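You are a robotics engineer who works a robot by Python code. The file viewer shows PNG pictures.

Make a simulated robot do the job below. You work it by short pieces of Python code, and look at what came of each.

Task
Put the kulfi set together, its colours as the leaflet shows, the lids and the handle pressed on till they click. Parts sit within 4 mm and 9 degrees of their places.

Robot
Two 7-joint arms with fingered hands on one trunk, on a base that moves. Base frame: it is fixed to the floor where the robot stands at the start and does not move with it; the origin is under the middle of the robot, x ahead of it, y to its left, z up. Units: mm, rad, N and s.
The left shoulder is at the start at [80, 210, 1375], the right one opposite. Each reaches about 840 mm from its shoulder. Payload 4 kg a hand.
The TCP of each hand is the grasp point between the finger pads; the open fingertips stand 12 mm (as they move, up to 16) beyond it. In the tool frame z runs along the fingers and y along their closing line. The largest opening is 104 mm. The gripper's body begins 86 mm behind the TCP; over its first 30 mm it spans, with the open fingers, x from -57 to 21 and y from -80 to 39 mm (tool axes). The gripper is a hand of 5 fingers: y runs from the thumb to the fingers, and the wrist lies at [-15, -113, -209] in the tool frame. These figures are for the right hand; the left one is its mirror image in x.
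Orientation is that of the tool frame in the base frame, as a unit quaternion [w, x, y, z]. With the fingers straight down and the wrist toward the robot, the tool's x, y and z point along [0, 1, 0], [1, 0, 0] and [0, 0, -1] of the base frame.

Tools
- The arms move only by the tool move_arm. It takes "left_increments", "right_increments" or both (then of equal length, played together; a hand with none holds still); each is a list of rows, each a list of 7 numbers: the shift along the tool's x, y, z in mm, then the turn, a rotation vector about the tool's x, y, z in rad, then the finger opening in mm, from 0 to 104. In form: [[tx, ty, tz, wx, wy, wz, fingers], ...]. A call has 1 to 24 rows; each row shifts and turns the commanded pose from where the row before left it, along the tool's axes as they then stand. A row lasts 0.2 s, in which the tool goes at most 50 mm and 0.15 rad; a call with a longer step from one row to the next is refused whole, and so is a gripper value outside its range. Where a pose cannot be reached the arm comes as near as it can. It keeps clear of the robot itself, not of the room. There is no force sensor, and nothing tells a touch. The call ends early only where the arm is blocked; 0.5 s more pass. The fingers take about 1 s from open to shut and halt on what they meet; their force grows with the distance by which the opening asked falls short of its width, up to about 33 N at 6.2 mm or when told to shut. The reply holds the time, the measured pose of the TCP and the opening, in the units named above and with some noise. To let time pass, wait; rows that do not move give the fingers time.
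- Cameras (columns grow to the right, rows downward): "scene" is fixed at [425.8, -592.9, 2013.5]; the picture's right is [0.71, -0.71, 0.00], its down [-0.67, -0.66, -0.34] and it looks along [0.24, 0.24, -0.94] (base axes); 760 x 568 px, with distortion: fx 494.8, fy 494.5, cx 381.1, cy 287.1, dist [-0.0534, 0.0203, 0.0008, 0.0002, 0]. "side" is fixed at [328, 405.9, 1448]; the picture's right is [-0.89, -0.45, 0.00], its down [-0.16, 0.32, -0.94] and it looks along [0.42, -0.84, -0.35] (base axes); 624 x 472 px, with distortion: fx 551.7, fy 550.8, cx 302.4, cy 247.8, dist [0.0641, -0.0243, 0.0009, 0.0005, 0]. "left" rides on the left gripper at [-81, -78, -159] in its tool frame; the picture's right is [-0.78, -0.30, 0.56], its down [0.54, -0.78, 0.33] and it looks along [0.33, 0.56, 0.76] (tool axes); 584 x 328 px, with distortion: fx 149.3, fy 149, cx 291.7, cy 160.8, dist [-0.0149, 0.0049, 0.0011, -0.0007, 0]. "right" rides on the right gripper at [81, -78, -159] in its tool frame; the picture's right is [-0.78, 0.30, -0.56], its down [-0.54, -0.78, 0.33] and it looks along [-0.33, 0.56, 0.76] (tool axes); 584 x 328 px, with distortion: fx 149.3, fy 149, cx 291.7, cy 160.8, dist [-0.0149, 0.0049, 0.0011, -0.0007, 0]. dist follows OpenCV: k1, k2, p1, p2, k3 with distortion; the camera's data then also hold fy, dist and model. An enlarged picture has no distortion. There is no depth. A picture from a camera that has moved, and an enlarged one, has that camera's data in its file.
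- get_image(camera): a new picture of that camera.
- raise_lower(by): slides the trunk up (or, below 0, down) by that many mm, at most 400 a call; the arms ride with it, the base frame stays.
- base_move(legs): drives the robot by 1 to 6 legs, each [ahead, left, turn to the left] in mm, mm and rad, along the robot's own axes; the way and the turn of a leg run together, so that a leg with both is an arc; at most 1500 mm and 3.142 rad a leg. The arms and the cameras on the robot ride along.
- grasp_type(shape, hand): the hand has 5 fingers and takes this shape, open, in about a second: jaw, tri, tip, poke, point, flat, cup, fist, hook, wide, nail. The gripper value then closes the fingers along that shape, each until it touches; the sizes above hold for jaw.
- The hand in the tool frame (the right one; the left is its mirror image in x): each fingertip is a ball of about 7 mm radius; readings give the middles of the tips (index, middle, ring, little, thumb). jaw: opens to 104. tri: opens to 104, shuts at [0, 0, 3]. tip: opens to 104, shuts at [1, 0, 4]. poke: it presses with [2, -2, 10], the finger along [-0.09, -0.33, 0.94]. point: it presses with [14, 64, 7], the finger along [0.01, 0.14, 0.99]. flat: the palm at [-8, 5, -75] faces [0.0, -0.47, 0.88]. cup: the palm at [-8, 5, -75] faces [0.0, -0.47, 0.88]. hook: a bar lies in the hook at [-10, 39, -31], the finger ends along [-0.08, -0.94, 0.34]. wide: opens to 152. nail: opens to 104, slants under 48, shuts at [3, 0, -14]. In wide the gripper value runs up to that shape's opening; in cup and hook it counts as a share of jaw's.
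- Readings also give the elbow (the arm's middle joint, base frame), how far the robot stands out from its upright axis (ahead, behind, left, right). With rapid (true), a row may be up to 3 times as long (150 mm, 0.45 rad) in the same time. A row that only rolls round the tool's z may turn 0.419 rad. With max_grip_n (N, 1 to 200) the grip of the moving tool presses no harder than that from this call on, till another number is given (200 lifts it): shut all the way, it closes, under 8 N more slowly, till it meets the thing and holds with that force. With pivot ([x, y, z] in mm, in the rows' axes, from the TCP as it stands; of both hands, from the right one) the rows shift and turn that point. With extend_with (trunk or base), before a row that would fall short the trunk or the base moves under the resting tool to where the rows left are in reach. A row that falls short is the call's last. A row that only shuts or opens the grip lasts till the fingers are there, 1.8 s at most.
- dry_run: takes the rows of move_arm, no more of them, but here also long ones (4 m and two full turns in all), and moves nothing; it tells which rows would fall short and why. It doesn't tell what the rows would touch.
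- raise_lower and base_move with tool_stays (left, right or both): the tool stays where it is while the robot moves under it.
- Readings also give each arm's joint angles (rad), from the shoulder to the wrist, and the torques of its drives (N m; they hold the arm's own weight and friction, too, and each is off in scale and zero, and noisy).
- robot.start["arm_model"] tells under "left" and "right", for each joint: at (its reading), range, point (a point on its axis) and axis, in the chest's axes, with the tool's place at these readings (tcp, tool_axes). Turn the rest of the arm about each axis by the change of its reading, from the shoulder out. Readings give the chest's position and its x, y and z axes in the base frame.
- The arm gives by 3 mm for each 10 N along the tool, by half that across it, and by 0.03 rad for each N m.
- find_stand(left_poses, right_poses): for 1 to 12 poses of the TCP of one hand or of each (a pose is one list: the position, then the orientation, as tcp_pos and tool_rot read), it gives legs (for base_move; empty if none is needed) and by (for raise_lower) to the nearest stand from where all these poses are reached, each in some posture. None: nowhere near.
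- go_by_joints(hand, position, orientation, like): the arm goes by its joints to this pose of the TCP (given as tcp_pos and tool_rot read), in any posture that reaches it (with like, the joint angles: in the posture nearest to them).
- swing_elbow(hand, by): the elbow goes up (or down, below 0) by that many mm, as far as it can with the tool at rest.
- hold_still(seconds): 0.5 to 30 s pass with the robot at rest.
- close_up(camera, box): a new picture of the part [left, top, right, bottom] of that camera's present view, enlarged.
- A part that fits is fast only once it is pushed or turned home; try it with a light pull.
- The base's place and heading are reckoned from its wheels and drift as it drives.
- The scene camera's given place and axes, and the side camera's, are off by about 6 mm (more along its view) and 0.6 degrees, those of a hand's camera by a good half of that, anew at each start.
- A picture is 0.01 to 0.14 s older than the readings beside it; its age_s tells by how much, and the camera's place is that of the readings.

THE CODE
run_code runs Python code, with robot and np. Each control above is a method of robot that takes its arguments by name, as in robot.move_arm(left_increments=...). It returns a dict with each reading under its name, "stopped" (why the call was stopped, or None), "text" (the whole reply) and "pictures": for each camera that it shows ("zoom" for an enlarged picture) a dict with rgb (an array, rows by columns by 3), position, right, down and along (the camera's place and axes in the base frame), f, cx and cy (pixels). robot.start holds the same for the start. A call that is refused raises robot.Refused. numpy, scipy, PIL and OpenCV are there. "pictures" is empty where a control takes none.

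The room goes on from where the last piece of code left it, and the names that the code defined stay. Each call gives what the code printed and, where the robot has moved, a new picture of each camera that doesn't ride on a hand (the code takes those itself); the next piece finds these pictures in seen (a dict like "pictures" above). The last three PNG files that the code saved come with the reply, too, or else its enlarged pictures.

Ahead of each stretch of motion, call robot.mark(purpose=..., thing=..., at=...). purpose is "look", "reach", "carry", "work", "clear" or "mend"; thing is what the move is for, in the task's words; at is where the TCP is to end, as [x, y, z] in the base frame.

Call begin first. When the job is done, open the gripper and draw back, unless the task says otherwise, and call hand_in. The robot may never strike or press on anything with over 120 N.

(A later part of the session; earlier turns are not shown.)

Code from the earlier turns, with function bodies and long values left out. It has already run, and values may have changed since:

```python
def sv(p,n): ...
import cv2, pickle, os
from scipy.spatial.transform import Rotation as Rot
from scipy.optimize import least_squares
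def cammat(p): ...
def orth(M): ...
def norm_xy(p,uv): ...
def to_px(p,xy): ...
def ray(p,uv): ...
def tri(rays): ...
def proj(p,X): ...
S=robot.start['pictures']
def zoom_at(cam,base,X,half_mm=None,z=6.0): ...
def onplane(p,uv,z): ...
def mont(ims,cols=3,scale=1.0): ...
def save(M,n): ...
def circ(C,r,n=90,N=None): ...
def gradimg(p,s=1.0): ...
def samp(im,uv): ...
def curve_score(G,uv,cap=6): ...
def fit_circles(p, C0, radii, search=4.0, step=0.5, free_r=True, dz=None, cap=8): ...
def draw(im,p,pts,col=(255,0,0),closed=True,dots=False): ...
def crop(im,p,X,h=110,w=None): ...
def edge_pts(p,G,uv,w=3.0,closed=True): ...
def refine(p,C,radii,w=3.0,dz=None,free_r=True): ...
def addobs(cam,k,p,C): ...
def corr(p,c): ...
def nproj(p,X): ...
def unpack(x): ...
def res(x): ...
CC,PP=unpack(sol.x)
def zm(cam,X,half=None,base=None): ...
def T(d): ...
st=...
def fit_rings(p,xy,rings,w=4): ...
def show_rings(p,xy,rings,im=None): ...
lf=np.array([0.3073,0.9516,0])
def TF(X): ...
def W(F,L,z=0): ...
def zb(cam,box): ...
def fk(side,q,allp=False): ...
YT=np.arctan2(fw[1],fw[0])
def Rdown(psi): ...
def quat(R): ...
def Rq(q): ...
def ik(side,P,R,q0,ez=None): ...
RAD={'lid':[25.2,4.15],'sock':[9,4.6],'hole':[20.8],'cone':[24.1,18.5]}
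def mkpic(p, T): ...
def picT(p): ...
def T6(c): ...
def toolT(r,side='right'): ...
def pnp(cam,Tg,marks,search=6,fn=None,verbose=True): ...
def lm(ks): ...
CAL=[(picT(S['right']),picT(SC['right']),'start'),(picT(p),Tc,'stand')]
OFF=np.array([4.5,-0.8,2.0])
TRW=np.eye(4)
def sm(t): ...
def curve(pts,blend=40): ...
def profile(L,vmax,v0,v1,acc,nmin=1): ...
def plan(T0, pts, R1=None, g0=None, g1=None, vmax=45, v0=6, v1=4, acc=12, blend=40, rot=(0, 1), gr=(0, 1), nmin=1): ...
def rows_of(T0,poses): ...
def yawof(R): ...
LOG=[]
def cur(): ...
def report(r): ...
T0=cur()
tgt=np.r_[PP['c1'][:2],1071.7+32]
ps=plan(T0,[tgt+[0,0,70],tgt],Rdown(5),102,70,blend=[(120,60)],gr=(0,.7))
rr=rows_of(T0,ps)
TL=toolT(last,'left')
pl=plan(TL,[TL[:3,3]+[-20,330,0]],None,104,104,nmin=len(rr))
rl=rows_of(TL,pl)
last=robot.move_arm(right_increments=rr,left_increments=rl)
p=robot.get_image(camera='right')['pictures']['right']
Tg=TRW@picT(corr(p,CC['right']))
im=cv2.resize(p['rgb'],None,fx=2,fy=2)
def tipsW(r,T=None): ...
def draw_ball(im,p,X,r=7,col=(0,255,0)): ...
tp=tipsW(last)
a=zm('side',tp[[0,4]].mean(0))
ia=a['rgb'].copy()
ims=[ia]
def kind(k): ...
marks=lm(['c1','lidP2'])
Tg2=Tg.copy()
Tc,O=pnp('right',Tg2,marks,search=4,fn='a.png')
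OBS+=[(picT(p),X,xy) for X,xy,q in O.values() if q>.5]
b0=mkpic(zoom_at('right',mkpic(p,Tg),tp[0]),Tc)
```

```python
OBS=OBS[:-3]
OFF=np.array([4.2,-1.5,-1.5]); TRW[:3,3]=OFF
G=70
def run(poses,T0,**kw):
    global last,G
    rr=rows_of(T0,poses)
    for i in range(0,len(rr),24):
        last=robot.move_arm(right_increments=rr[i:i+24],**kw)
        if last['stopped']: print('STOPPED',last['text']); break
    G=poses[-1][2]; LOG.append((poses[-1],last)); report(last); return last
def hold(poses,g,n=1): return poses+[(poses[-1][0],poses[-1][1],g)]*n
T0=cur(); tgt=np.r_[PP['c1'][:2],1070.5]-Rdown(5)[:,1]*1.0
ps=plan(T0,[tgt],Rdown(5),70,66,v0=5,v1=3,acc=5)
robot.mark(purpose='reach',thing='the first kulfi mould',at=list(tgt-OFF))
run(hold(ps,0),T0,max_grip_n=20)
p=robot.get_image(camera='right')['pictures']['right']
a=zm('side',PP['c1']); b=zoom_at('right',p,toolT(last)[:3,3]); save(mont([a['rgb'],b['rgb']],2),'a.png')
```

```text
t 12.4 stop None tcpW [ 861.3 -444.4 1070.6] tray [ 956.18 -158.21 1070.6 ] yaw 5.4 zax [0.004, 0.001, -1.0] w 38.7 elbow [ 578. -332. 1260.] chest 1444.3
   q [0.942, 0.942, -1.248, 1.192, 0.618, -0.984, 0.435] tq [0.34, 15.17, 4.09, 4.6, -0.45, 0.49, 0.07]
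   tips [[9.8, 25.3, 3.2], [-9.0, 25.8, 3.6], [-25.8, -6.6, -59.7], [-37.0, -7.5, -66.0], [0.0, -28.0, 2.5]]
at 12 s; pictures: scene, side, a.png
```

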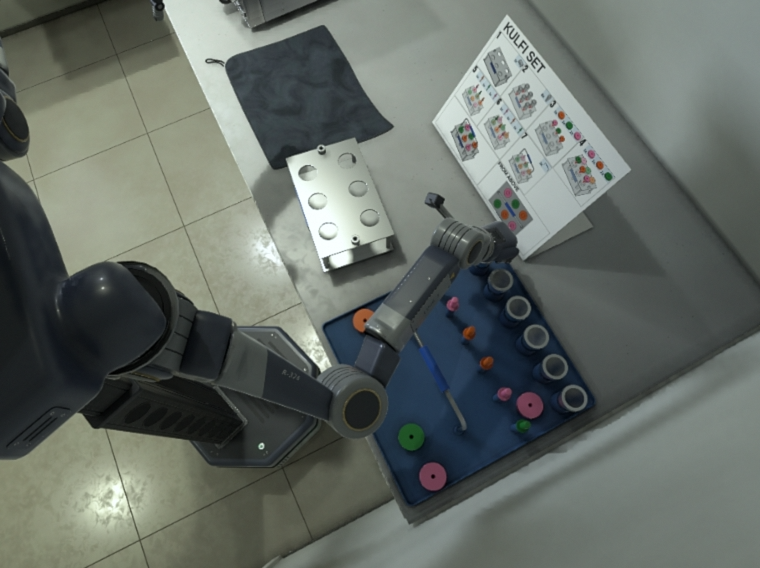

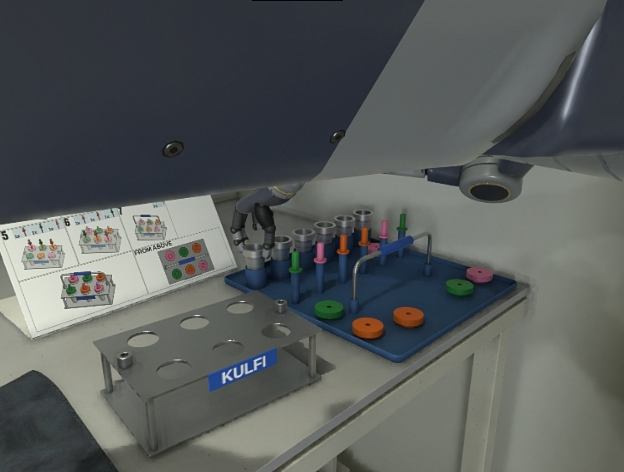

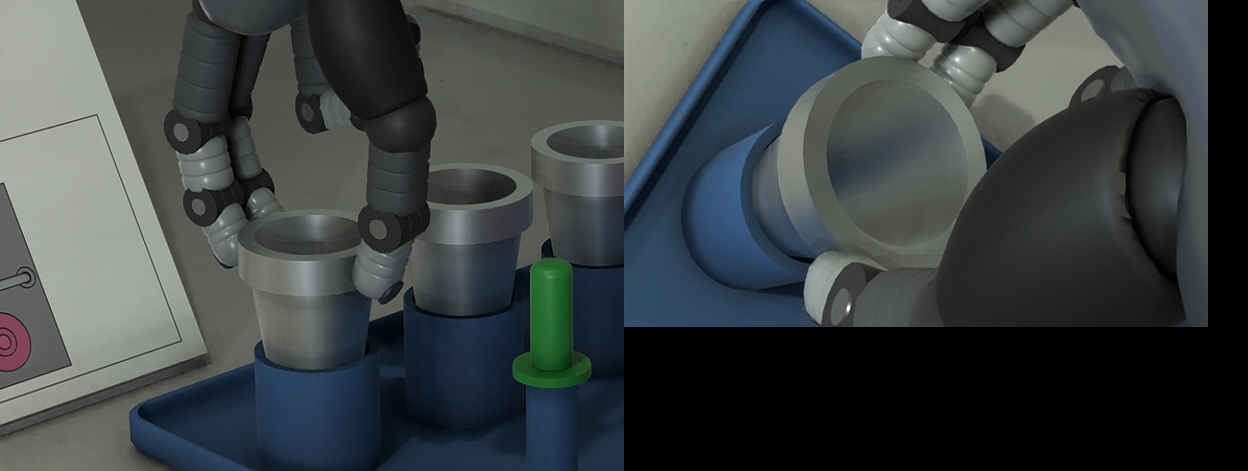

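```python
def frame(x):  # x: position(3), tilt about world x,y (2)
    return np.array(x[:3]),Rot.from_rotvec([x[3],x[4],0]).as_matrix()
MODELS={
 'cone':dict(rings=[(24.1,0),(18.5,0),(24.1,-12)],segs=[(24.1,-1,24.1,-11),(19.8,-16,16.5,-42)],solid=[(24.1,-12,0),(16,-42,-12)]),
 'lid':dict(rings=[(25.2,0),(4.15,0),(25.2,-11)],segs=[(25.2,-1,25.2,-10)],solid=[(25.2,-11,0)]),
 'stick':dict(rings=[(12,0),(12,-3)],segs=[(6,3,6,28)],solid=[(12,-3,0),(6,0,31)]),
}
def model_pts(M,x,cam):
    C,R=frame(x); c=R.T@(cam-C); P=[];D=[]
    for r,h in M['rings']:
        n=int(max(24,min(90,r*4))); a=np.linspace(0,2*np.pi,n,endpoint=False)
        P.append(np.c_[r*np.cos(a),r*np.sin(a),np.full(n,h)]); D.append(np.c_[-np.sin(a),np.cos(a),np.zeros(n)])
    a0=np.arctan2(c[1],c[0]); rho=np.hypot(c[0],c[1])
    for r0,h0,r1,h1 in M['segs']:
        k=(r1-r0)/(h1-h0); cs=(r0+k*(c[2]-h0))/rho
        if abs(cs)>=1: continue
        for sg in (1,-1):
            a=a0+sg*np.arccos(cs); t=np.linspace(0,1,int(max(6,abs(h1-h0)))); rr=r0+(r1-r0)*t
            P.append(np.c_[rr*np.cos(a),rr*np.sin(a),h0+(h1-h0)*t]); d=np.array([k*np.cos(a),k*np.sin(a),1]); D.append(np.tile(d/np.linalg.norm(d),(len(t),1)))
    P=np.vstack(P); D=np.vstack(D); v=c-P; v/=np.linalg.norm(v,axis=1)[:,None]
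    q=P[:,None]+v[:,None]*np.arange(.7,90,.7)[None,:,None]; rad=np.hypot(q[...,0],q[...,1]); vis=np.ones(len(P),bool)
    for r,lo,hi in M['solid']: vis&=~((rad<r-.15)&(q[...,2]>lo+.1)&(q[...,2]<hi-.1)).any(1)
    return P[vis],D[vis]
def occl(Pw,cam,caps):
    vis=np.ones(len(Pw),bool)
    if not caps: return vis
    v=cam-Pw; L=np.linalg.norm(v,axis=1); v=v/L[:,None]
    for a,b,r in caps:
        for t in np.linspace(0,1,int(np.linalg.norm(b-a)/3)+2):
            c=a+(b-a)*t; s=((c-Pw)*v).sum(1); d=np.linalg.norm(c-Pw-v*s[:,None],axis=1); vis&=~((d<r)&(s>-2)&(s<L))
    return vis
def hand_caps(r=None,T=None):
    r=last if r is None else r; T=cur() if T is None else T; tp=np.array(r['right_fingertips']); w=lambda v:T[:3,:3]@np.array(v,float)+T[:3,3]; caps=[]
    for j,kx in ((0,13),(1,-9)):
        t=tp[j]; m=np.array([(t[0]+kx)/2,t[1]*.75+18,-28]); caps+=[(w(t),w(m),9),(w(m),w([kx,25,-75]),11)]
    t=tp[4]; m=np.array([0,t[1]*.7-20,-25]); m2=np.array([0,t[1]*.4-30,-55]); caps+=[(w(t),w(m),10.5),(w(m),w(m2),12),(w(m2),w([0,-42,-95]),17)]
    return caps
def fit_model(M,x0,pics,caps=None,search=0,prior=(5,5,5,.1,.1),ws=(6,4,3,2,2),pts_fn=model_pts,frame_fn=frame):
    x=np.array(x0,float); x0=x.copy(); Gs=[gradimg(p,1.0) for p in pics]
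    def pts(x,p):
        P,D=pts_fn(M,x,p['position']); C,R=frame_fn(x); v=occl(P@R.T+C,p['position'],caps); uv=proj(p,P@R.T+C); H_,W_=p['rgb'].shape[:2]
        v&=(uv[:,0]>8)&(uv[:,0]<W_-8)&(uv[:,1]>8)&(uv[:,1]<H_-8); return P[v],D[v]
    def uvn(x,p,P,D):
        C,R=frame_fn(x); uv=proj(p,P@R.T+C); t=proj(p,(P+D*.1)@R.T+C)-uv; n=np.c_[t[:,1],-t[:,0]]; return uv,n/np.linalg.norm(n,axis=1)[:,None]
    if search:
        G2=[gradimg(p,2.0) for p in pics]; PD=[pts(x,p) for p in pics]; g=np.arange(-search,search+.01,.75 if search<4 else 1.0); dd=np.array(np.meshgrid(g,g,g)).reshape(3,-1).T; sc=np.zeros(len(dd))
        for p,Gi,(P,D) in zip(pics,G2,PD):
            if len(P)<5: continue
            uv,n=uvn(x,p,P,D); C,R=frame_fn(x); Q=(P@R.T+C)[None]+dd[:,None]; q=proj(p,Q.reshape(-1,3)).reshape(len(dd),-1,2)
            m=np.linalg.norm(samp(Gi[0],q)*n[None,:,:1]+samp(Gi[1],q)*n[None,:,1:],axis=2); sc+=np.tanh(m/6).mean(1)
        x[:3]+=dd[np.argmax(sc-0.002*(dd**2/np.array(prior[:3])**2).sum(1))]
    for w in ws:
        E=[]
        for p,Gi in zip(pics,Gs):
            P,D=pts(x,p)
            if len(P)<5: continue
            uv,n=uvn(x,p,P,D); s=np.arange(-w,w+.01,.25); q=uv[:,None]+n[:,None]*s[None,:,None]
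            m=np.linalg.norm(samp(Gi[0],q)*n[:,None,:1]+samp(Gi[1],q)*n[:,None,1:],axis=2); i=np.argmax(m*np.exp(-.5*(s/(w*1.2))**2),1)
            ar=np.arange(len(P))
            for _ in range(4): i=np.clip(i+np.sign(m[ar,np.minimum(i+1,len(s)-1)]-m[ar,np.maximum(i-1,0)]).astype(int)*(np.maximum(m[ar,np.minimum(i+1,len(s)-1)],m[ar,np.maximum(i-1,0)])>m[ar,i]),0,len(s)-1)
            ok=(i>0)&(i<len(s)-1)&(m[ar,i]>1.2); E.append((p,P[ok],q[ar,i][ok],n[ok],len(P)))
        def f(y):
            C,R=frame_fn(y); return np.concatenate([((proj(p,P@R.T+C)-q)*n).sum(1) for p,P,q,n,_ in E if len(P)]+[(y-x0)/np.array(prior)])
        s_=least_squares(f,x,loss='cauchy',f_scale=max(.6,w/4),x_scale=np.array(prior)); x=s_.x
    C,R=frame_fn(x); qual=[round(float(np.sum(np.abs(((proj(p,P@R.T+C)-q)*n).sum(1))<1)/N),2) if len(P) else 0 for p,P,q,n,N in E]
    ims=[]
    for p in pics:
        im=p['rgb'].copy(); P,D=pts(x,p)
        if len(P):
            for q in proj(p,P[::2]@R.T+C): cv2.circle(im,(int(q[0]*16),int(q[1]*16)),12,(255,255,0),-1,cv2.LINE_AA,4)
        ims.append(im)
    return x,qual,ims
def handT(p): 
    T=picT(p); return HE_W@T@HE_C
HE_W=np.eye(4); HE_C=T6(CC['right']); HE_W[:3,3]=[4.5,-0.8,-0.7]
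def hz(X,half=None):
    p=robot.get_image(camera='right')['pictures']['right']; T=handT(p); return mkpic(zoom_at('right',mkpic(p,T),X,half),T),p
b,p=hz(PP['c1']+[0,0,-10])
x,q,ims=fit_model(MODELS['cone'],np.r_[PP['c1'],0,0],[a],hand_caps(),search=3,prior=(2,2,2,.05,.05)); print(x[:3]-PP['c1'],np.degrees(x[3:]),q)
x2,q,ims2=fit_model(MODELS['cone'],x,[b],hand_caps(),search=4,prior=(5,5,5,.05,.05)); print(x2[:3]-PP['c1'],np.degrees(x2[3:]),q)
ia=ims[0]
for X in tipsW(last)[[0,1,4]]: draw_ball(ia,a,X)
save(mont([ia,ims2[0]],2),'a.png'); print(np.linalg.inv(cur())@np.r_[x[:3],1]); print(np.linalg.inv(toolT(last))@picT(p))
```

```text
[ 0.8  -0.47 -0.33] [ 0.04 -0.28] [0.94]
[ 0.56  1.25 -0.25] [-0.06 -0.03] [0.89]
[-0.42  0.34 -0.8   1.  ]
[[  -0.78   -0.53   -0.33   82.23]
 [   0.3    -0.78    0.56  -79.29]
 [  -0.56    0.33    0.76 -157.87]
 [   0.      0.      0.      1.  ]]
at 12 s; pictures: a.png
```

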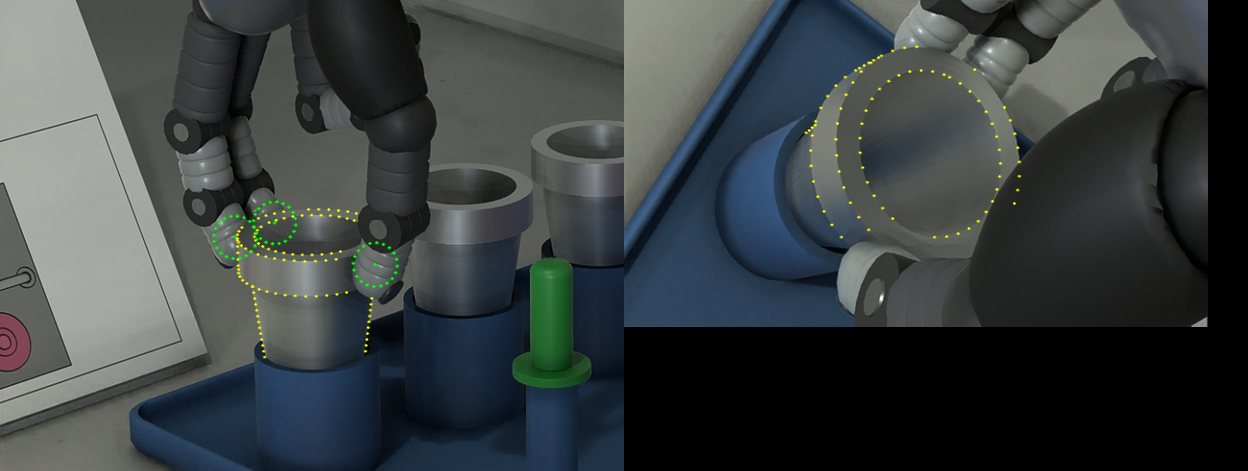

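```python
inh=np.array([-0.4,0.3,-0.8])
def tcp_for(X,R,inh): return np.array(X,float)-R@inh
T0=cur(); R1=Rdown(12); tgt=tcp_for(np.r_[PP['hBL'][:2],1068.6+62],R1,inh)
ps=plan(T0,[np.r_[T0[:2,3],1185],np.r_[tgt[:2],1185],tgt],R1,0,0,blend=[(65,70),(70,30)],rot=(.15,.85))
robot.mark(purpose='carry',thing='the first kulfi mould',at=list(np.r_[tgt[:2],1081]-OFF))
run(ps,T0)
def sz(cam,X,half=None): return zm(cam,np.array(X,float),half)
def look(M,x0,cams=('side','scene'),zc=(0,0,0),half=None,search=4,prior=(4,4,3,.05,.05),fn='a.png',**kw):
    X=np.array(x0[:3])+zc; pics=[hz(X,half)[0] if c=='right' else sz(c,X,half) for c in cams]
    x,q,ims=fit_model(M,x0,pics,hand_caps(),search=search,prior=prior,**kw)
    if fn: save(mont(ims,2),fn)
    return x,q,pics
Tn=cur(); x0=np.r_[(Tn@np.r_[inh,1])[:3],0,0]
x,q,pics=look(MODELS['cone'],x0,zc=(0,0,-25)); print(x0[:3],x[:3],np.degrees(x[3:]),q,'err to hole',x[:2]-PP['hBL'][:2])
b,p=hz(x[:3]+[0,0,-20],45); x2,q,ims2=fit_model(MODELS['cone'],x,[b],hand_caps(),search=4); print(x2[:3]-x[:3],np.degrees(x2[3:]),q); save(ims2[0],'b.png')
print(np.linalg.inv(toolT(last))@picT(p))
```

```text
t 16.2 stop None tcpW [ 814.6  -83.6 1131.3] tray [ 800.86  170.77 1131.3 ] yaw 11.7 zax [0.004, -0.004, -1.0] w 36.6 elbow [ 654. -162. 1290.] chest 1442.7
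   q [0.199, 1.065, -1.311, 1.388, 0.419, -1.457, 1.187] tq [0.41, 14.73, 4.32, 3.85, -1.0, 0.23, 0.04]
   tips [[9.8, 25.3, 3.2], [-9.0, 25.8, 3.6], [-24.6, -3.9, -66.3], [-37.6, -5.9, -70.8], [0.0, -28.0, 2.5]]
[ 814.85  -84.03 1132.1 ] [ 814.81  -81.67 1133.14] [-0.84  0.62] [0.88, 0.71] err to hole [ 0.74 -0.44]
[-0.06 -0.73 -1.17] [-0.88  0.65] [0.77]
[[  -0.78   -0.53   -0.33   81.56]
 [   0.3    -0.78    0.55  -78.27]
 [  -0.55    0.33    0.76 -158.28]
 [   0.      0.      0.      1.  ]]
at 16 s; pictures: scene, side, a.png, b.png
```

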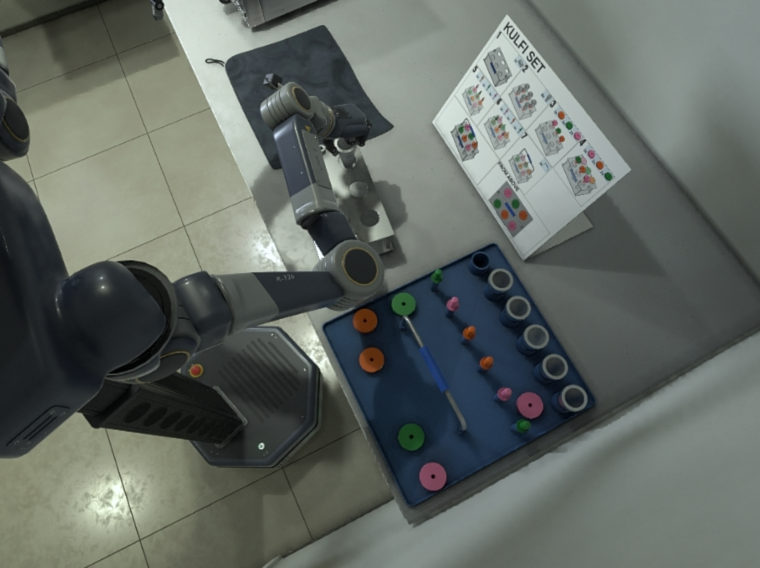

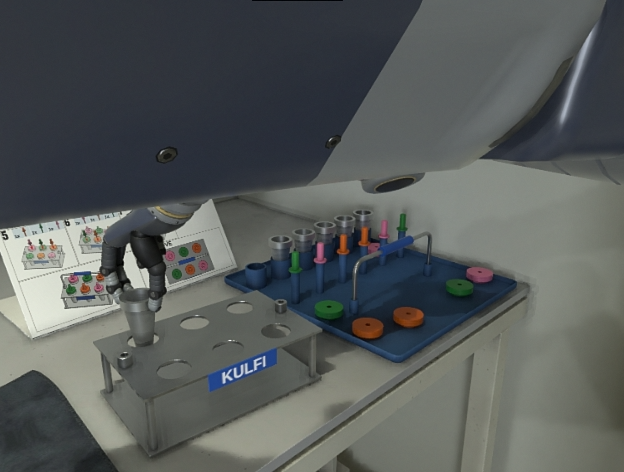

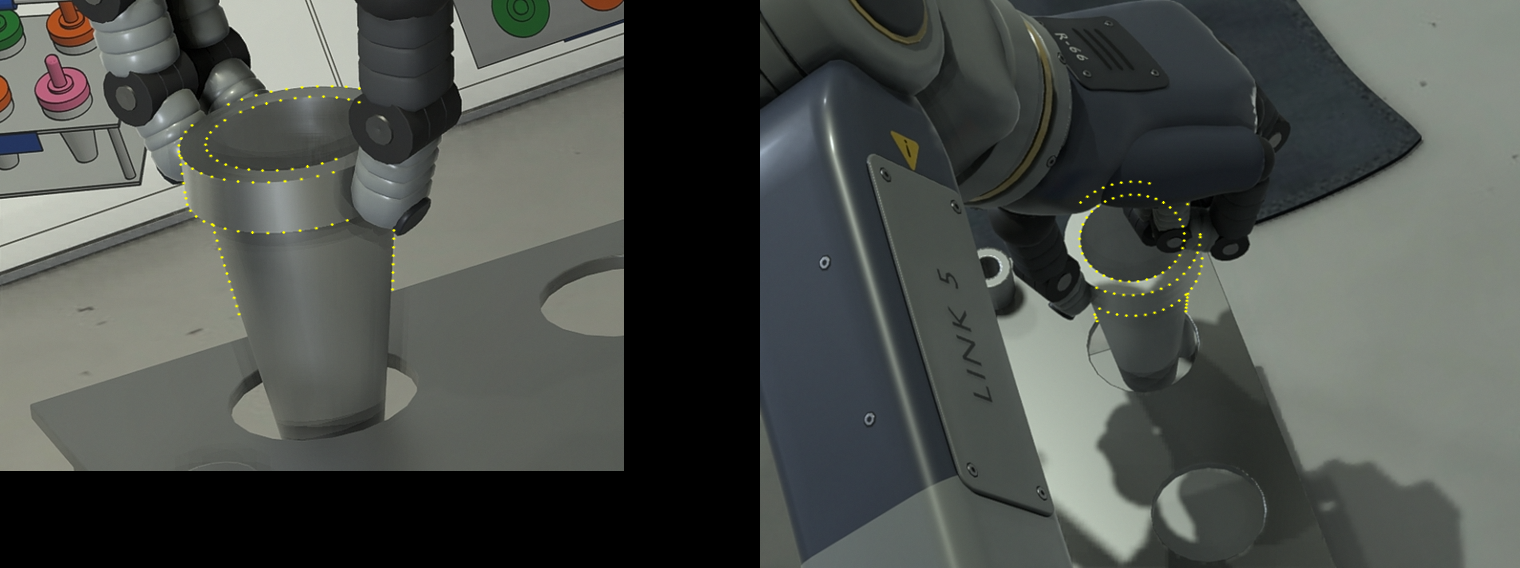

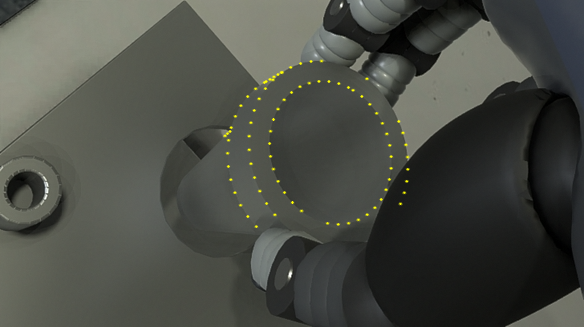

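```python
TCN=[]
def camtool():
    p=robot.get_image(camera='right')['pictures']['right']; return p
TC=np.linalg.inv(toolT(last))@picT(p); TC[:3,3]=[81.8,-78.5,-157.9]
TC[:3,:3]=orth(np.array([[-0.78,0.30,-0.56],[-0.54,-0.78,0.33],[-0.33,0.56,0.76]]).T*0+TC[:3,:3]+(np.linalg.inv(toolT(robot.start))@picT(S['right']))[:3,:3]+(np.linalg.inv(toolT(LOG[0][1]))@toolT(LOG[0][1]))[:3,:3]*0)
print(np.round(TC,4))
OFF=np.array([4.4,-0.4,-1.0]); TRW[:3,3]=OFF
def cur():
    p=camtool(); return TRW@picT(p)@np.linalg.inv(TC)
def PT(P,R): T=np.eye(4); T[:3,:3]=R; T[:3,3]=P; return T
def endT(ps): return PT(ps[-1][0],ps[-1][1])
def level_move(T0,x,X):   # tool pose that brings a part seen at x (place, tilt) level to X
    Rc=Rot.from_rotvec([-x[3],-x[4],0]).as_matrix(); return PT(np.array(X)+Rc@(T0[:3,3]-x[:3]),Rc@T0[:3,:3])
def Rt(psi,lean=0): # lean: top of the hand leans to the left (degrees)
    return Rdown(psi)@Rot.from_rotvec([0,-np.radians(lean),0]).as_matrix()
print(Rt(0,8)[:,2]@lf)
T0=cur(); print(T0[:3,3]); T1=level_move(T0,x,np.r_[PP['hBL'][:2],1083.0])
ps=plan(T0,[T1[:3,3]+[0,0,25],T1[:3,3]],T1[:3,:3],0,0,v0=8,v1=2,acc=8,rot=(0,.6),blend=10)
run(ps,T0)
x,q,pics=look(MODELS['cone'],np.r_[PP['hBL'][:2],1083,0,0],search=2); print(x[:3],np.degrees(x[3:]),q,'err to hole',x[:2]-PP['hBL'][:2])
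```

```text
[[  -0.78   -0.53   -0.33   81.8 ]
 [   0.3    -0.78    0.55  -78.5 ]
 [  -0.56    0.33    0.76 -157.9 ]
 [   0.      0.      0.      1.  ]]
-0.1391714204347251
[ 814.9   -82.47 1131.97]
t 17.4 stop None tcpW [ 814.7  -80.2 1083.2] tray [ 799.91  174.04 1083.2 ] yaw 11.9 zax [0.016, 0.015, -1.0] w 36.5 elbow [ 643. -164. 1272.] chest 1443.7
   q [0.209, 0.979, -1.374, 1.333, 0.339, -1.335, 1.236] tq [-0.92, 12.56, 3.22, 3.38, -0.27, 0.16, -0.01]
   tips [[9.8, 25.3, 3.2], [-9.0, 25.8, 3.6], [-24.6, -3.9, -66.3], [-37.6, -5.9, -70.8], [0.0, -28.0, 2.5]]
[ 813.55  -79.67 1084.56] [-0.58  0.16] [0.77, 0.6] err to hole [-0.52  1.57]
at 17 s; pictures: scene, side, a.png
```

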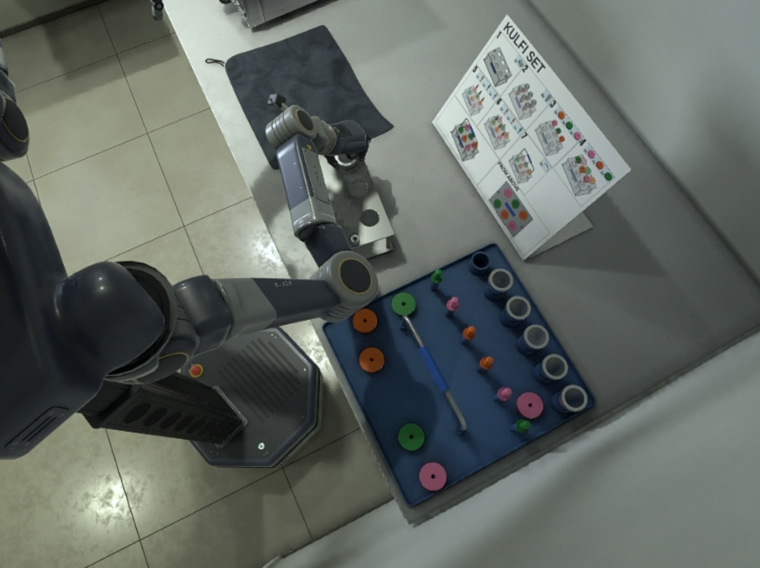

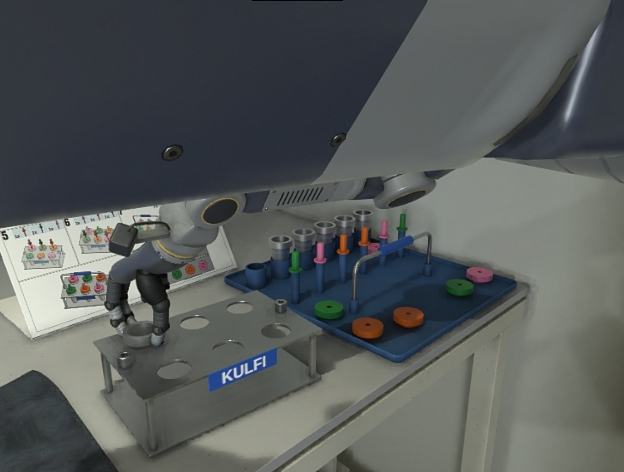

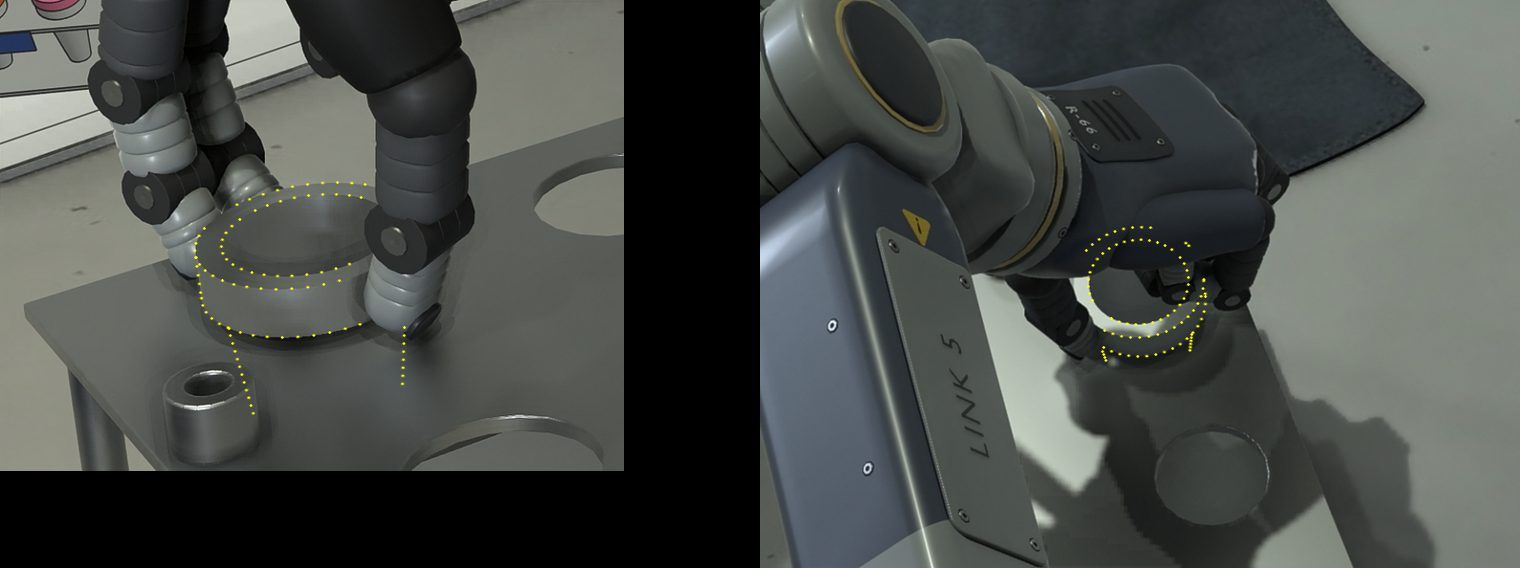

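```python
Tn=cur(); print('cam-derived',Tn[:3,3],'cmd',T1[:3,3],'rot err',np.degrees(Rot.from_matrix(Tn[:3,:3]@T1[:3,:3].T).as_rotvec()),'inh',np.linalg.inv(Tn)@np.r_[x[:3],1])
CMD=T1.copy(); TRK=[]
def go(poses,**kw):
    global CMD
    r=run(poses,CMD,**kw); CMD=endT(poses); Tn=cur(); TRK.append((CMD.copy(),Tn,r))
    print('   actual-cmd',Tn[:3,3]-CMD[:3,3],np.degrees(Rot.from_matrix(Tn[:3,:3]@CMD[:3,:3].T).as_rotvec())); return r
def up(T,z): return np.r_[T[:2,3],z]
robot.mark(purpose='clear',thing='the first kulfi mould',at=list(up(CMD,1140)-OFF))
go([(CMD[:3,3]+[.3,-1,-1.8],CMD[:3,:3],0)]*2+[(CMD[:3,3]+[.3,-1,-1.8],CMD[:3,:3],64)])
R1=Rt(2); tgt=tcp_for(PP['c2']+[0,0,0.5],R1,[0,0.5,0])
robot.mark(purpose='reach',thing='the second kulfi mould',at=list(tgt-OFF))
go(plan(CMD,[up(CMD,1150),np.r_[tgt[:2],1150],tgt],R1,64,66,blend=[(50,80),(80,45)],rot=(.1,.85)))
x,q,pics=look(MODELS['cone'],np.r_[PP['hBL'][:2],1080.6,0,0],search=2); print(x[:3],np.degrees(x[3:]),q,'err to hole',x[:2]-PP['hBL'][:2])
b,p=hz(PP['c2']); x2,q,ims2=fit_model(MODELS['cone'],np.r_[PP['c2'],0,0],[b],hand_caps(),search=4,prior=(4,4,.5,.01,.01)); print(x2[:3]-PP['c2'],q,np.linalg.inv(cur())@np.r_[x2[:3],1]); save(mont([ims2[0],sz('side',PP['c2'])['rgb']],2),'b.png')
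```

```text
cam-derived [ 813.79  -80.48 1084.34] cmd [ 814.17  -82.02 1081.82] rot err [ 0.05 -0.21  0.12] inh [ 0.79 -0.33 -0.21  1.  ]
t 19.3 stop None tcpW [ 814.   -80.5 1080.3] tray [ 799.34  173.54 1080.3 ] yaw 11.8 zax [0.008, 0.018, -1.0] w 68.4 elbow [ 644. -165. 1270.] chest 1443.6
   q [0.211, 0.977, -1.368, 1.328, 0.346, -1.33, 1.229] tq [-0.16, 9.97, 1.96, 3.19, -0.28, -0.17, -0.02]
   tips [[8.6, 39.9, 3.8], [-8.2, 41.2, 3.7], [-25.0, -6.6, -56.1], [-36.7, -7.9, -62.4], [-0.2, -44.1, 3.0]]
   actual-cmd [-0.39  2.82  2.77] [0.45 0.21 0.1 ]
t 23.3 stop None tcpW [ 839.3 -503.4 1068.5] tray [ 953.37 -221.12 1068.5 ] yaw 2.4 zax [-0.006, 0.005, -1.0] w 65.2 elbow [ 560. -354. 1267.] chest 1443.1
   q [1.068, 0.97, -1.279, 1.171, 0.705, -0.958, 0.356] tq [0.04, 15.73, 4.2, 3.99, -0.45, 0.49, 0.1]
   tips [[8.1, 39.9, 4.4], [-9.0, 39.7, 4.6], [-25.0, -6.6, -56.1], [-36.2, -9.0, -61.3], [0.0, -41.3, 3.3]]
   actual-cmd [-0.53  4.66 -2.88] [0.3  0.26 0.32]
[ 815.75  -80.85 1080.84] [0.09 0.25] [0.7, 0.8] err to hole [1.68 0.39]
[ 0.49  0.84 -0.78] [0.84] [-3.4   2.49 -1.63  1.  ]
at 23 s; pictures: scene, side, a.png, b.png
```

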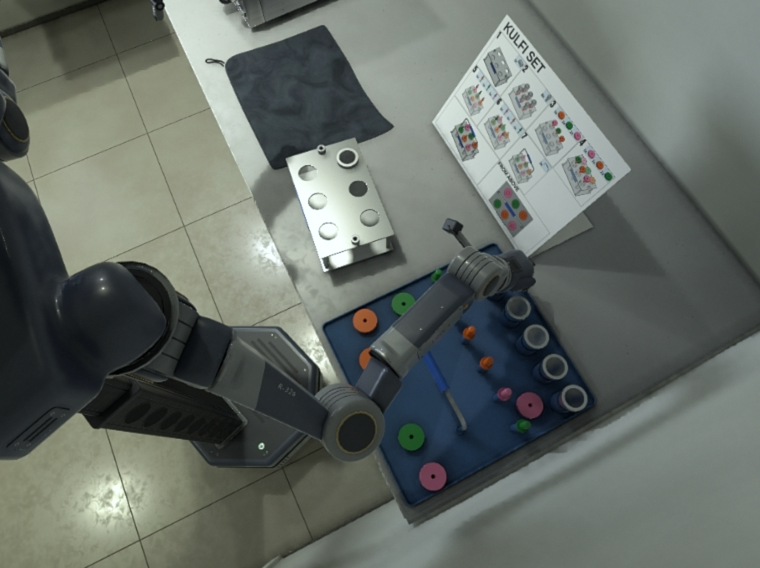

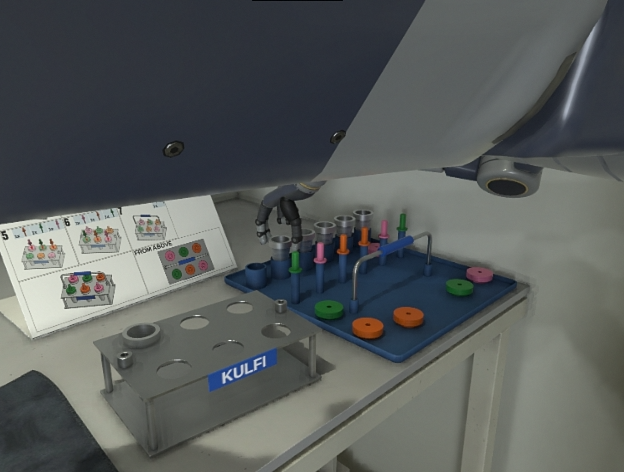

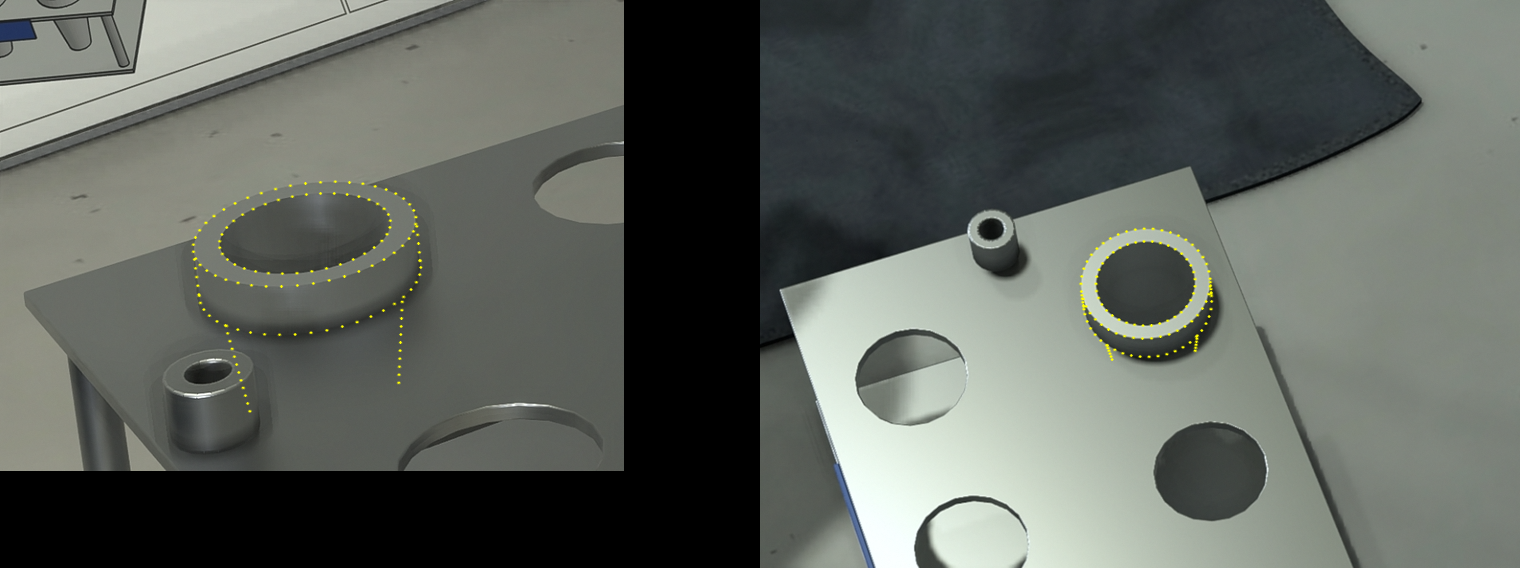

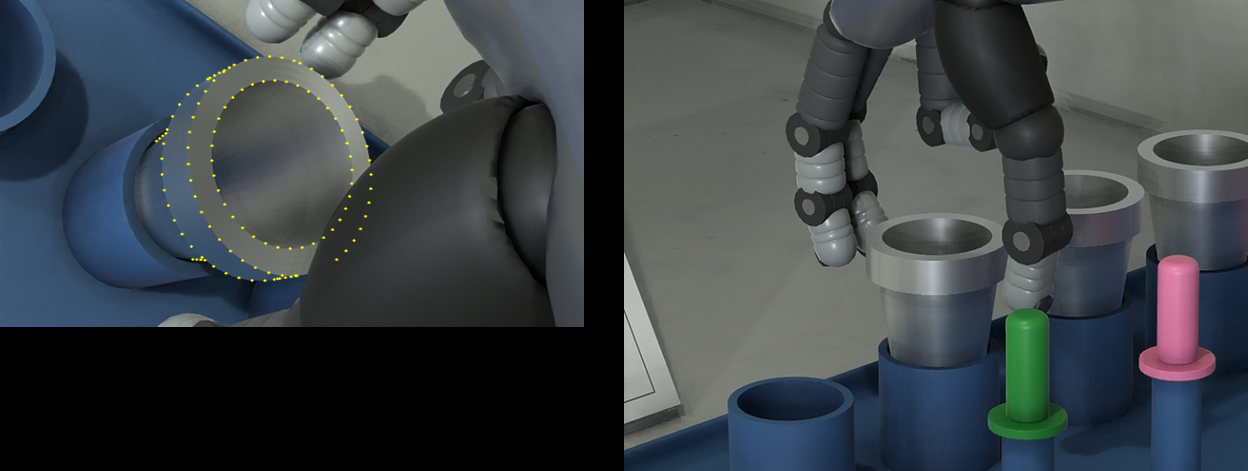

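```python
def rack_check(ks,cam='scene'):
    d={}
    for k in ks:
        p=sz(cam,PP[k]); C,s,sc=fit_circles(p,PP[k],RAD[kind(k)],search=2.5,step=.5,cap=30,free_r=False); C,rr,q=refine(p,C,RAD[kind(k)],w=2); d[k]=C; print(' ',k,(C-PP[k])[:2],rr,round(q,2))
    return d
rack_check(['sockL','sockR','hFL','hFR','hBR'])
CI=CMD.copy(); TRK=[(CI.copy(),cur(),last,1.0)]
def estA():
    D=[t for t in TRK if t[3]>0][-14:]; n=len(D); c0=D[-1][0][:3,3]
    def A(c): T=T6(c); T[:3,3]+=c0-T[:3,:3]@c0; return T
    def f(c):
        out=[]
        for i,(ci,a,r,w) in enumerate(D):
            w=w*0.9**(n-1-i); T=A(c)@ci; out+=list(w*(T[:3,3]-a[:3,3]))+list(w*Rot.from_matrix(T[:3,:3]@a[:3,:3].T).as_rotvec()/0.005)
        return out
    return A(least_squares(f,np.zeros(6),x_scale=[1,1,1,.01,.01,.01]).x)
CMD=estA()@CI
def go(poses,T0=None,free=True,**kw):
    # poses are planned from T0 (default: the commanded pose)
    global CMD,CI,ACT
    T0=CMD if T0 is None else T0
    r=run(poses,T0,**kw); D=np.linalg.inv(T0)@endT(poses); CI=CI@D; CMD=CMD@D; ACT=cur()
    print('   actual-cmd',ACT[:3,3]-CMD[:3,3],np.degrees(Rot.from_matrix(ACT[:3,:3]@CMD[:3,:3].T).as_rotvec()),'act',ACT[:3,3])
    TRK.append((CI.copy(),ACT,r,1.0 if free else 0.0))
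    if free: CMD=estA()@CI
    return r
R1=Rt(2); tgt=tcp_for(PP['c2']+[0,0,1.0],R1,[0,0.5,0])
go([(CMD[:3,3]*.4+tgt*.6,R1,60),(tgt,R1,54),(tgt,R1,0)])
x,q,pics=look(MODELS['cone'],np.r_[PP['c2'],0,0],cams=('side','right'),search=2); print(x[:3]-PP['c2'],np.degrees(x[3:]),q); inh=(np.linalg.inv(ACT)@np.r_[x[:3],1])[:3]; print(inh)
```

```text
sockL [-0.09  0.06] [8.66 4.79] 0.99
  sockR [0.09 0.28] [8.62 4.99] 0.86
  hFL [0.01 0.02] [20.83] 0.93
  hFR [ 0.17 -0.02] [20.79] 0.97
  hBR [-0.05 -0.03] [20.74] 0.99
t 24.8 stop None tcpW [ 839.5 -509.3 1074.7] tray [ 955.38 -226.67 1074.7 ] yaw 1.9 zax [0.0, 0.0, -1.0] w 46.2 elbow [ 558. -355. 1268.] chest 1443.1
   q [1.075, 0.976, -1.274, 1.175, 0.702, -0.962, 0.358] tq [0.1, 15.08, 3.91, 3.96, -0.35, 0.45, 0.03]
   tips [[8.2, 33.2, 3.8], [-8.8, 25.8, 4.5], [-24.9, -6.8, -54.8], [-35.1, -8.6, -60.9], [-0.2, -31.9, 2.7]]
   actual-cmd [ 0.38 -1.87  1.69] [ 0.02 -0.07 -0.19] act [ 840.35 -508.99 1074.42]
[-0.39  0.88  0.11] [-0.47 -1.25] [0.47, 0.93]
[ 2.42 -1.    2.58]
at 25 s; pictures: scene, side, a.png
```

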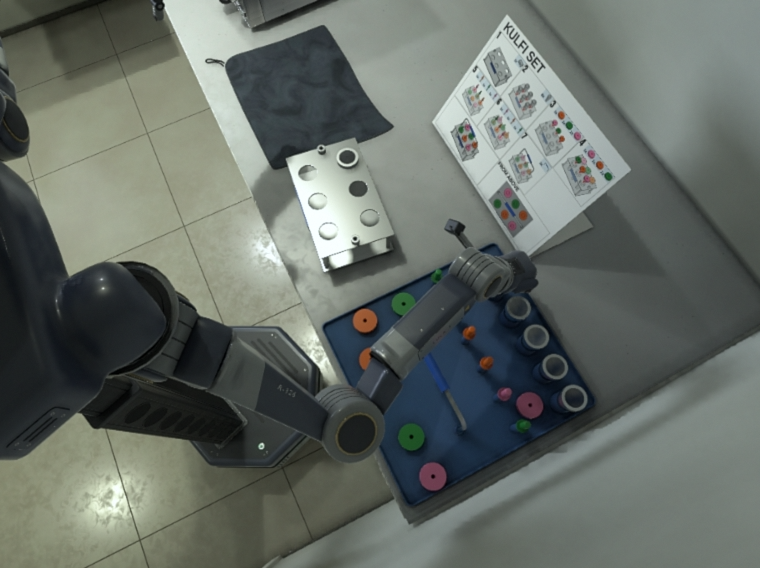

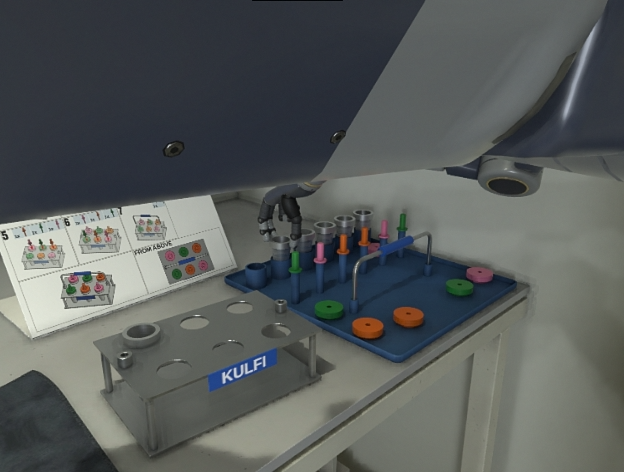

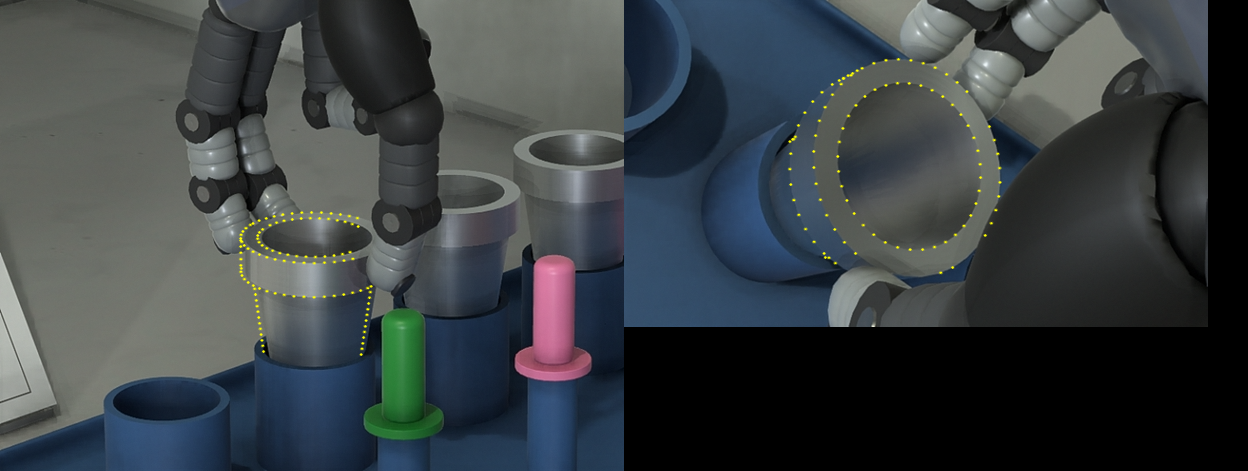

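```python
print(cur()[:3,3]); last=robot.hold_still(seconds=0.5); report(last); ACT=cur(); print(ACT[:3,3])
x,q,pics=look(MODELS['cone'],np.r_[PP['c2'],0,0],cams=('side','right'),search=2); print(x[:3]-PP['c2'],np.degrees(x[3:]),q); inh=(np.linalg.inv(ACT)@np.r_[x[:3],1])[:3]; print(inh)
```

```text
[ 840.35 -508.99 1074.42]
t 25.3 stop None tcpW [ 839.  -509.2 1074.6] tray [ 954.87 -226.73 1074.6 ] yaw 1.9 zax [-0.003, 0.0, -1.0] w 39.7 elbow [ 558. -355. 1268.] chest 1443.1
   q [1.075, 0.974, -1.274, 1.176, 0.702, -0.962, 0.358] tq [0.01, 15.27, 3.99, 4.18, -0.34, 0.56, 0.04]
   tips [[9.4, 28.6, 4.4], [-8.8, 25.8, 4.5], [-25.3, -6.8, -57.5], [-35.6, -7.1, -63.8], [0.9, -26.5, 3.0]]
[ 839.82 -508.86 1074.36]
[0.93 1.58 0.2 ] [-0.83 -0.08] [0.44, 0.95]
[3.49 0.61 2.44]
at 25 s; pictures: scene, side, a.png
```

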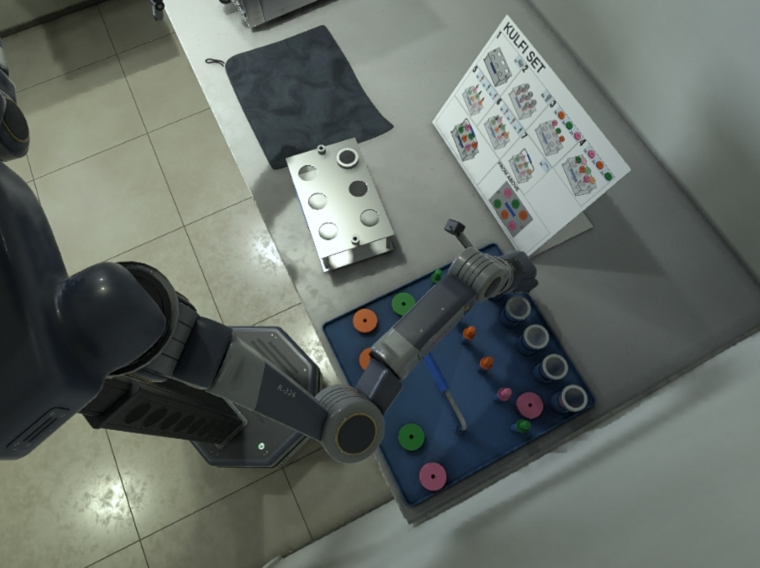

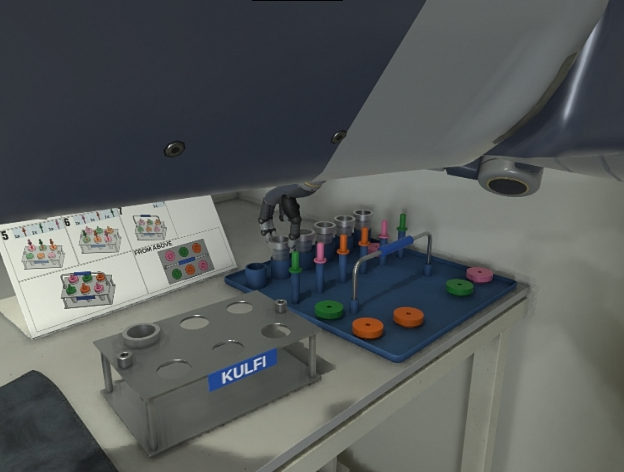

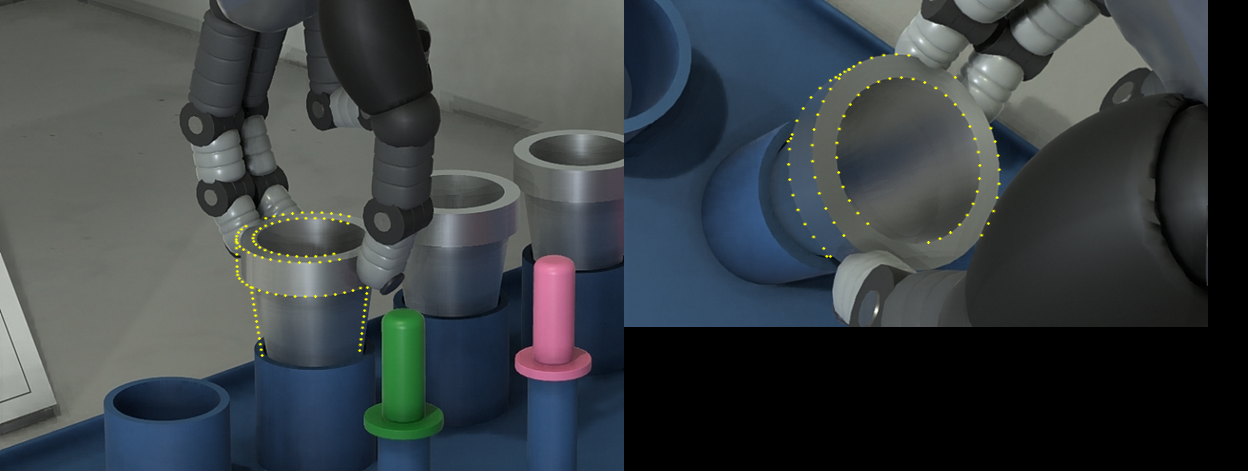

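```python
def carry_cone(h,name,psi=12,lean=0):
    global x,inh
    R1=Rot.from_rotvec([0,0,np.radians(psi-yawof(CMD[:3,:3]))]).as_matrix()@CMD[:3,:3]
    tgt=tcp_for(np.r_[PP[h][:2],1068.6+58],R1,inh)
    robot.mark(purpose='carry',thing=name,at=list(np.r_[tgt[:2],1083]-OFF))
    go(plan(CMD,[up(CMD,1190),np.r_[tgt[:2],1190],tgt],R1,0,0,blend=[(70,70),(70,32)],rot=(.15,.85)))
    x0=np.r_[(ACT@np.r_[inh,1])[:3],0,0]
    x,q,pics=look(MODELS['cone'],x0,cams=('side','scene','right'),zc=(0,0,-15),search=3,fn=None)
    x,q,ims=fit_model(MODELS['cone'],x,pics[:2],hand_caps(),prior=(1,1,1,.03,.03),ws=(4,3,2,2)); save(mont(ims,2),'a.png')
    print('cone',x[:3],np.degrees(x[3:]),q,'err to hole',x[:2]-PP[h][:2]); inh=(np.linalg.inv(ACT)@np.r_[x[:3],1])[:3]; print('inh',inh)
carry_cone('hBM','the second kulfi mould')
```

```text
t 29.3 stop None tcpW [ 781.4 -155.  1126. ] tray [ 791.21   92.63 1126.  ] yaw 11.7 zax [0.003, -0.003, -1.0] w 37.8 elbow [ 635. -240. 1277.] chest 1443.7
   q [0.501, 0.991, -1.424, 1.646, 0.4, -1.464, 1.147] tq [0.15, 12.31, 4.49, 3.59, -1.01, 0.27, 0.09]
   tips [[9.1, 26.8, 4.4], [-8.5, 25.0, 4.2], [-24.9, -3.7, -65.4], [-37.7, -4.6, -70.9], [0.8, -28.1, 3.3]]
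   actual-cmd [ 0.38 -2.27 -2.77] [-0.17 -0.24 -0.29] act [ 781.48 -155.9  1126.27]
cone [ 781.37 -151.6  1124.5 ] [-1.45 -0.19] [0.86, 0.52] err to hole [-0.7  -1.39]
inh [ 4.26 -0.58  1.75]
at 29 s; pictures: scene, side, a.png
```

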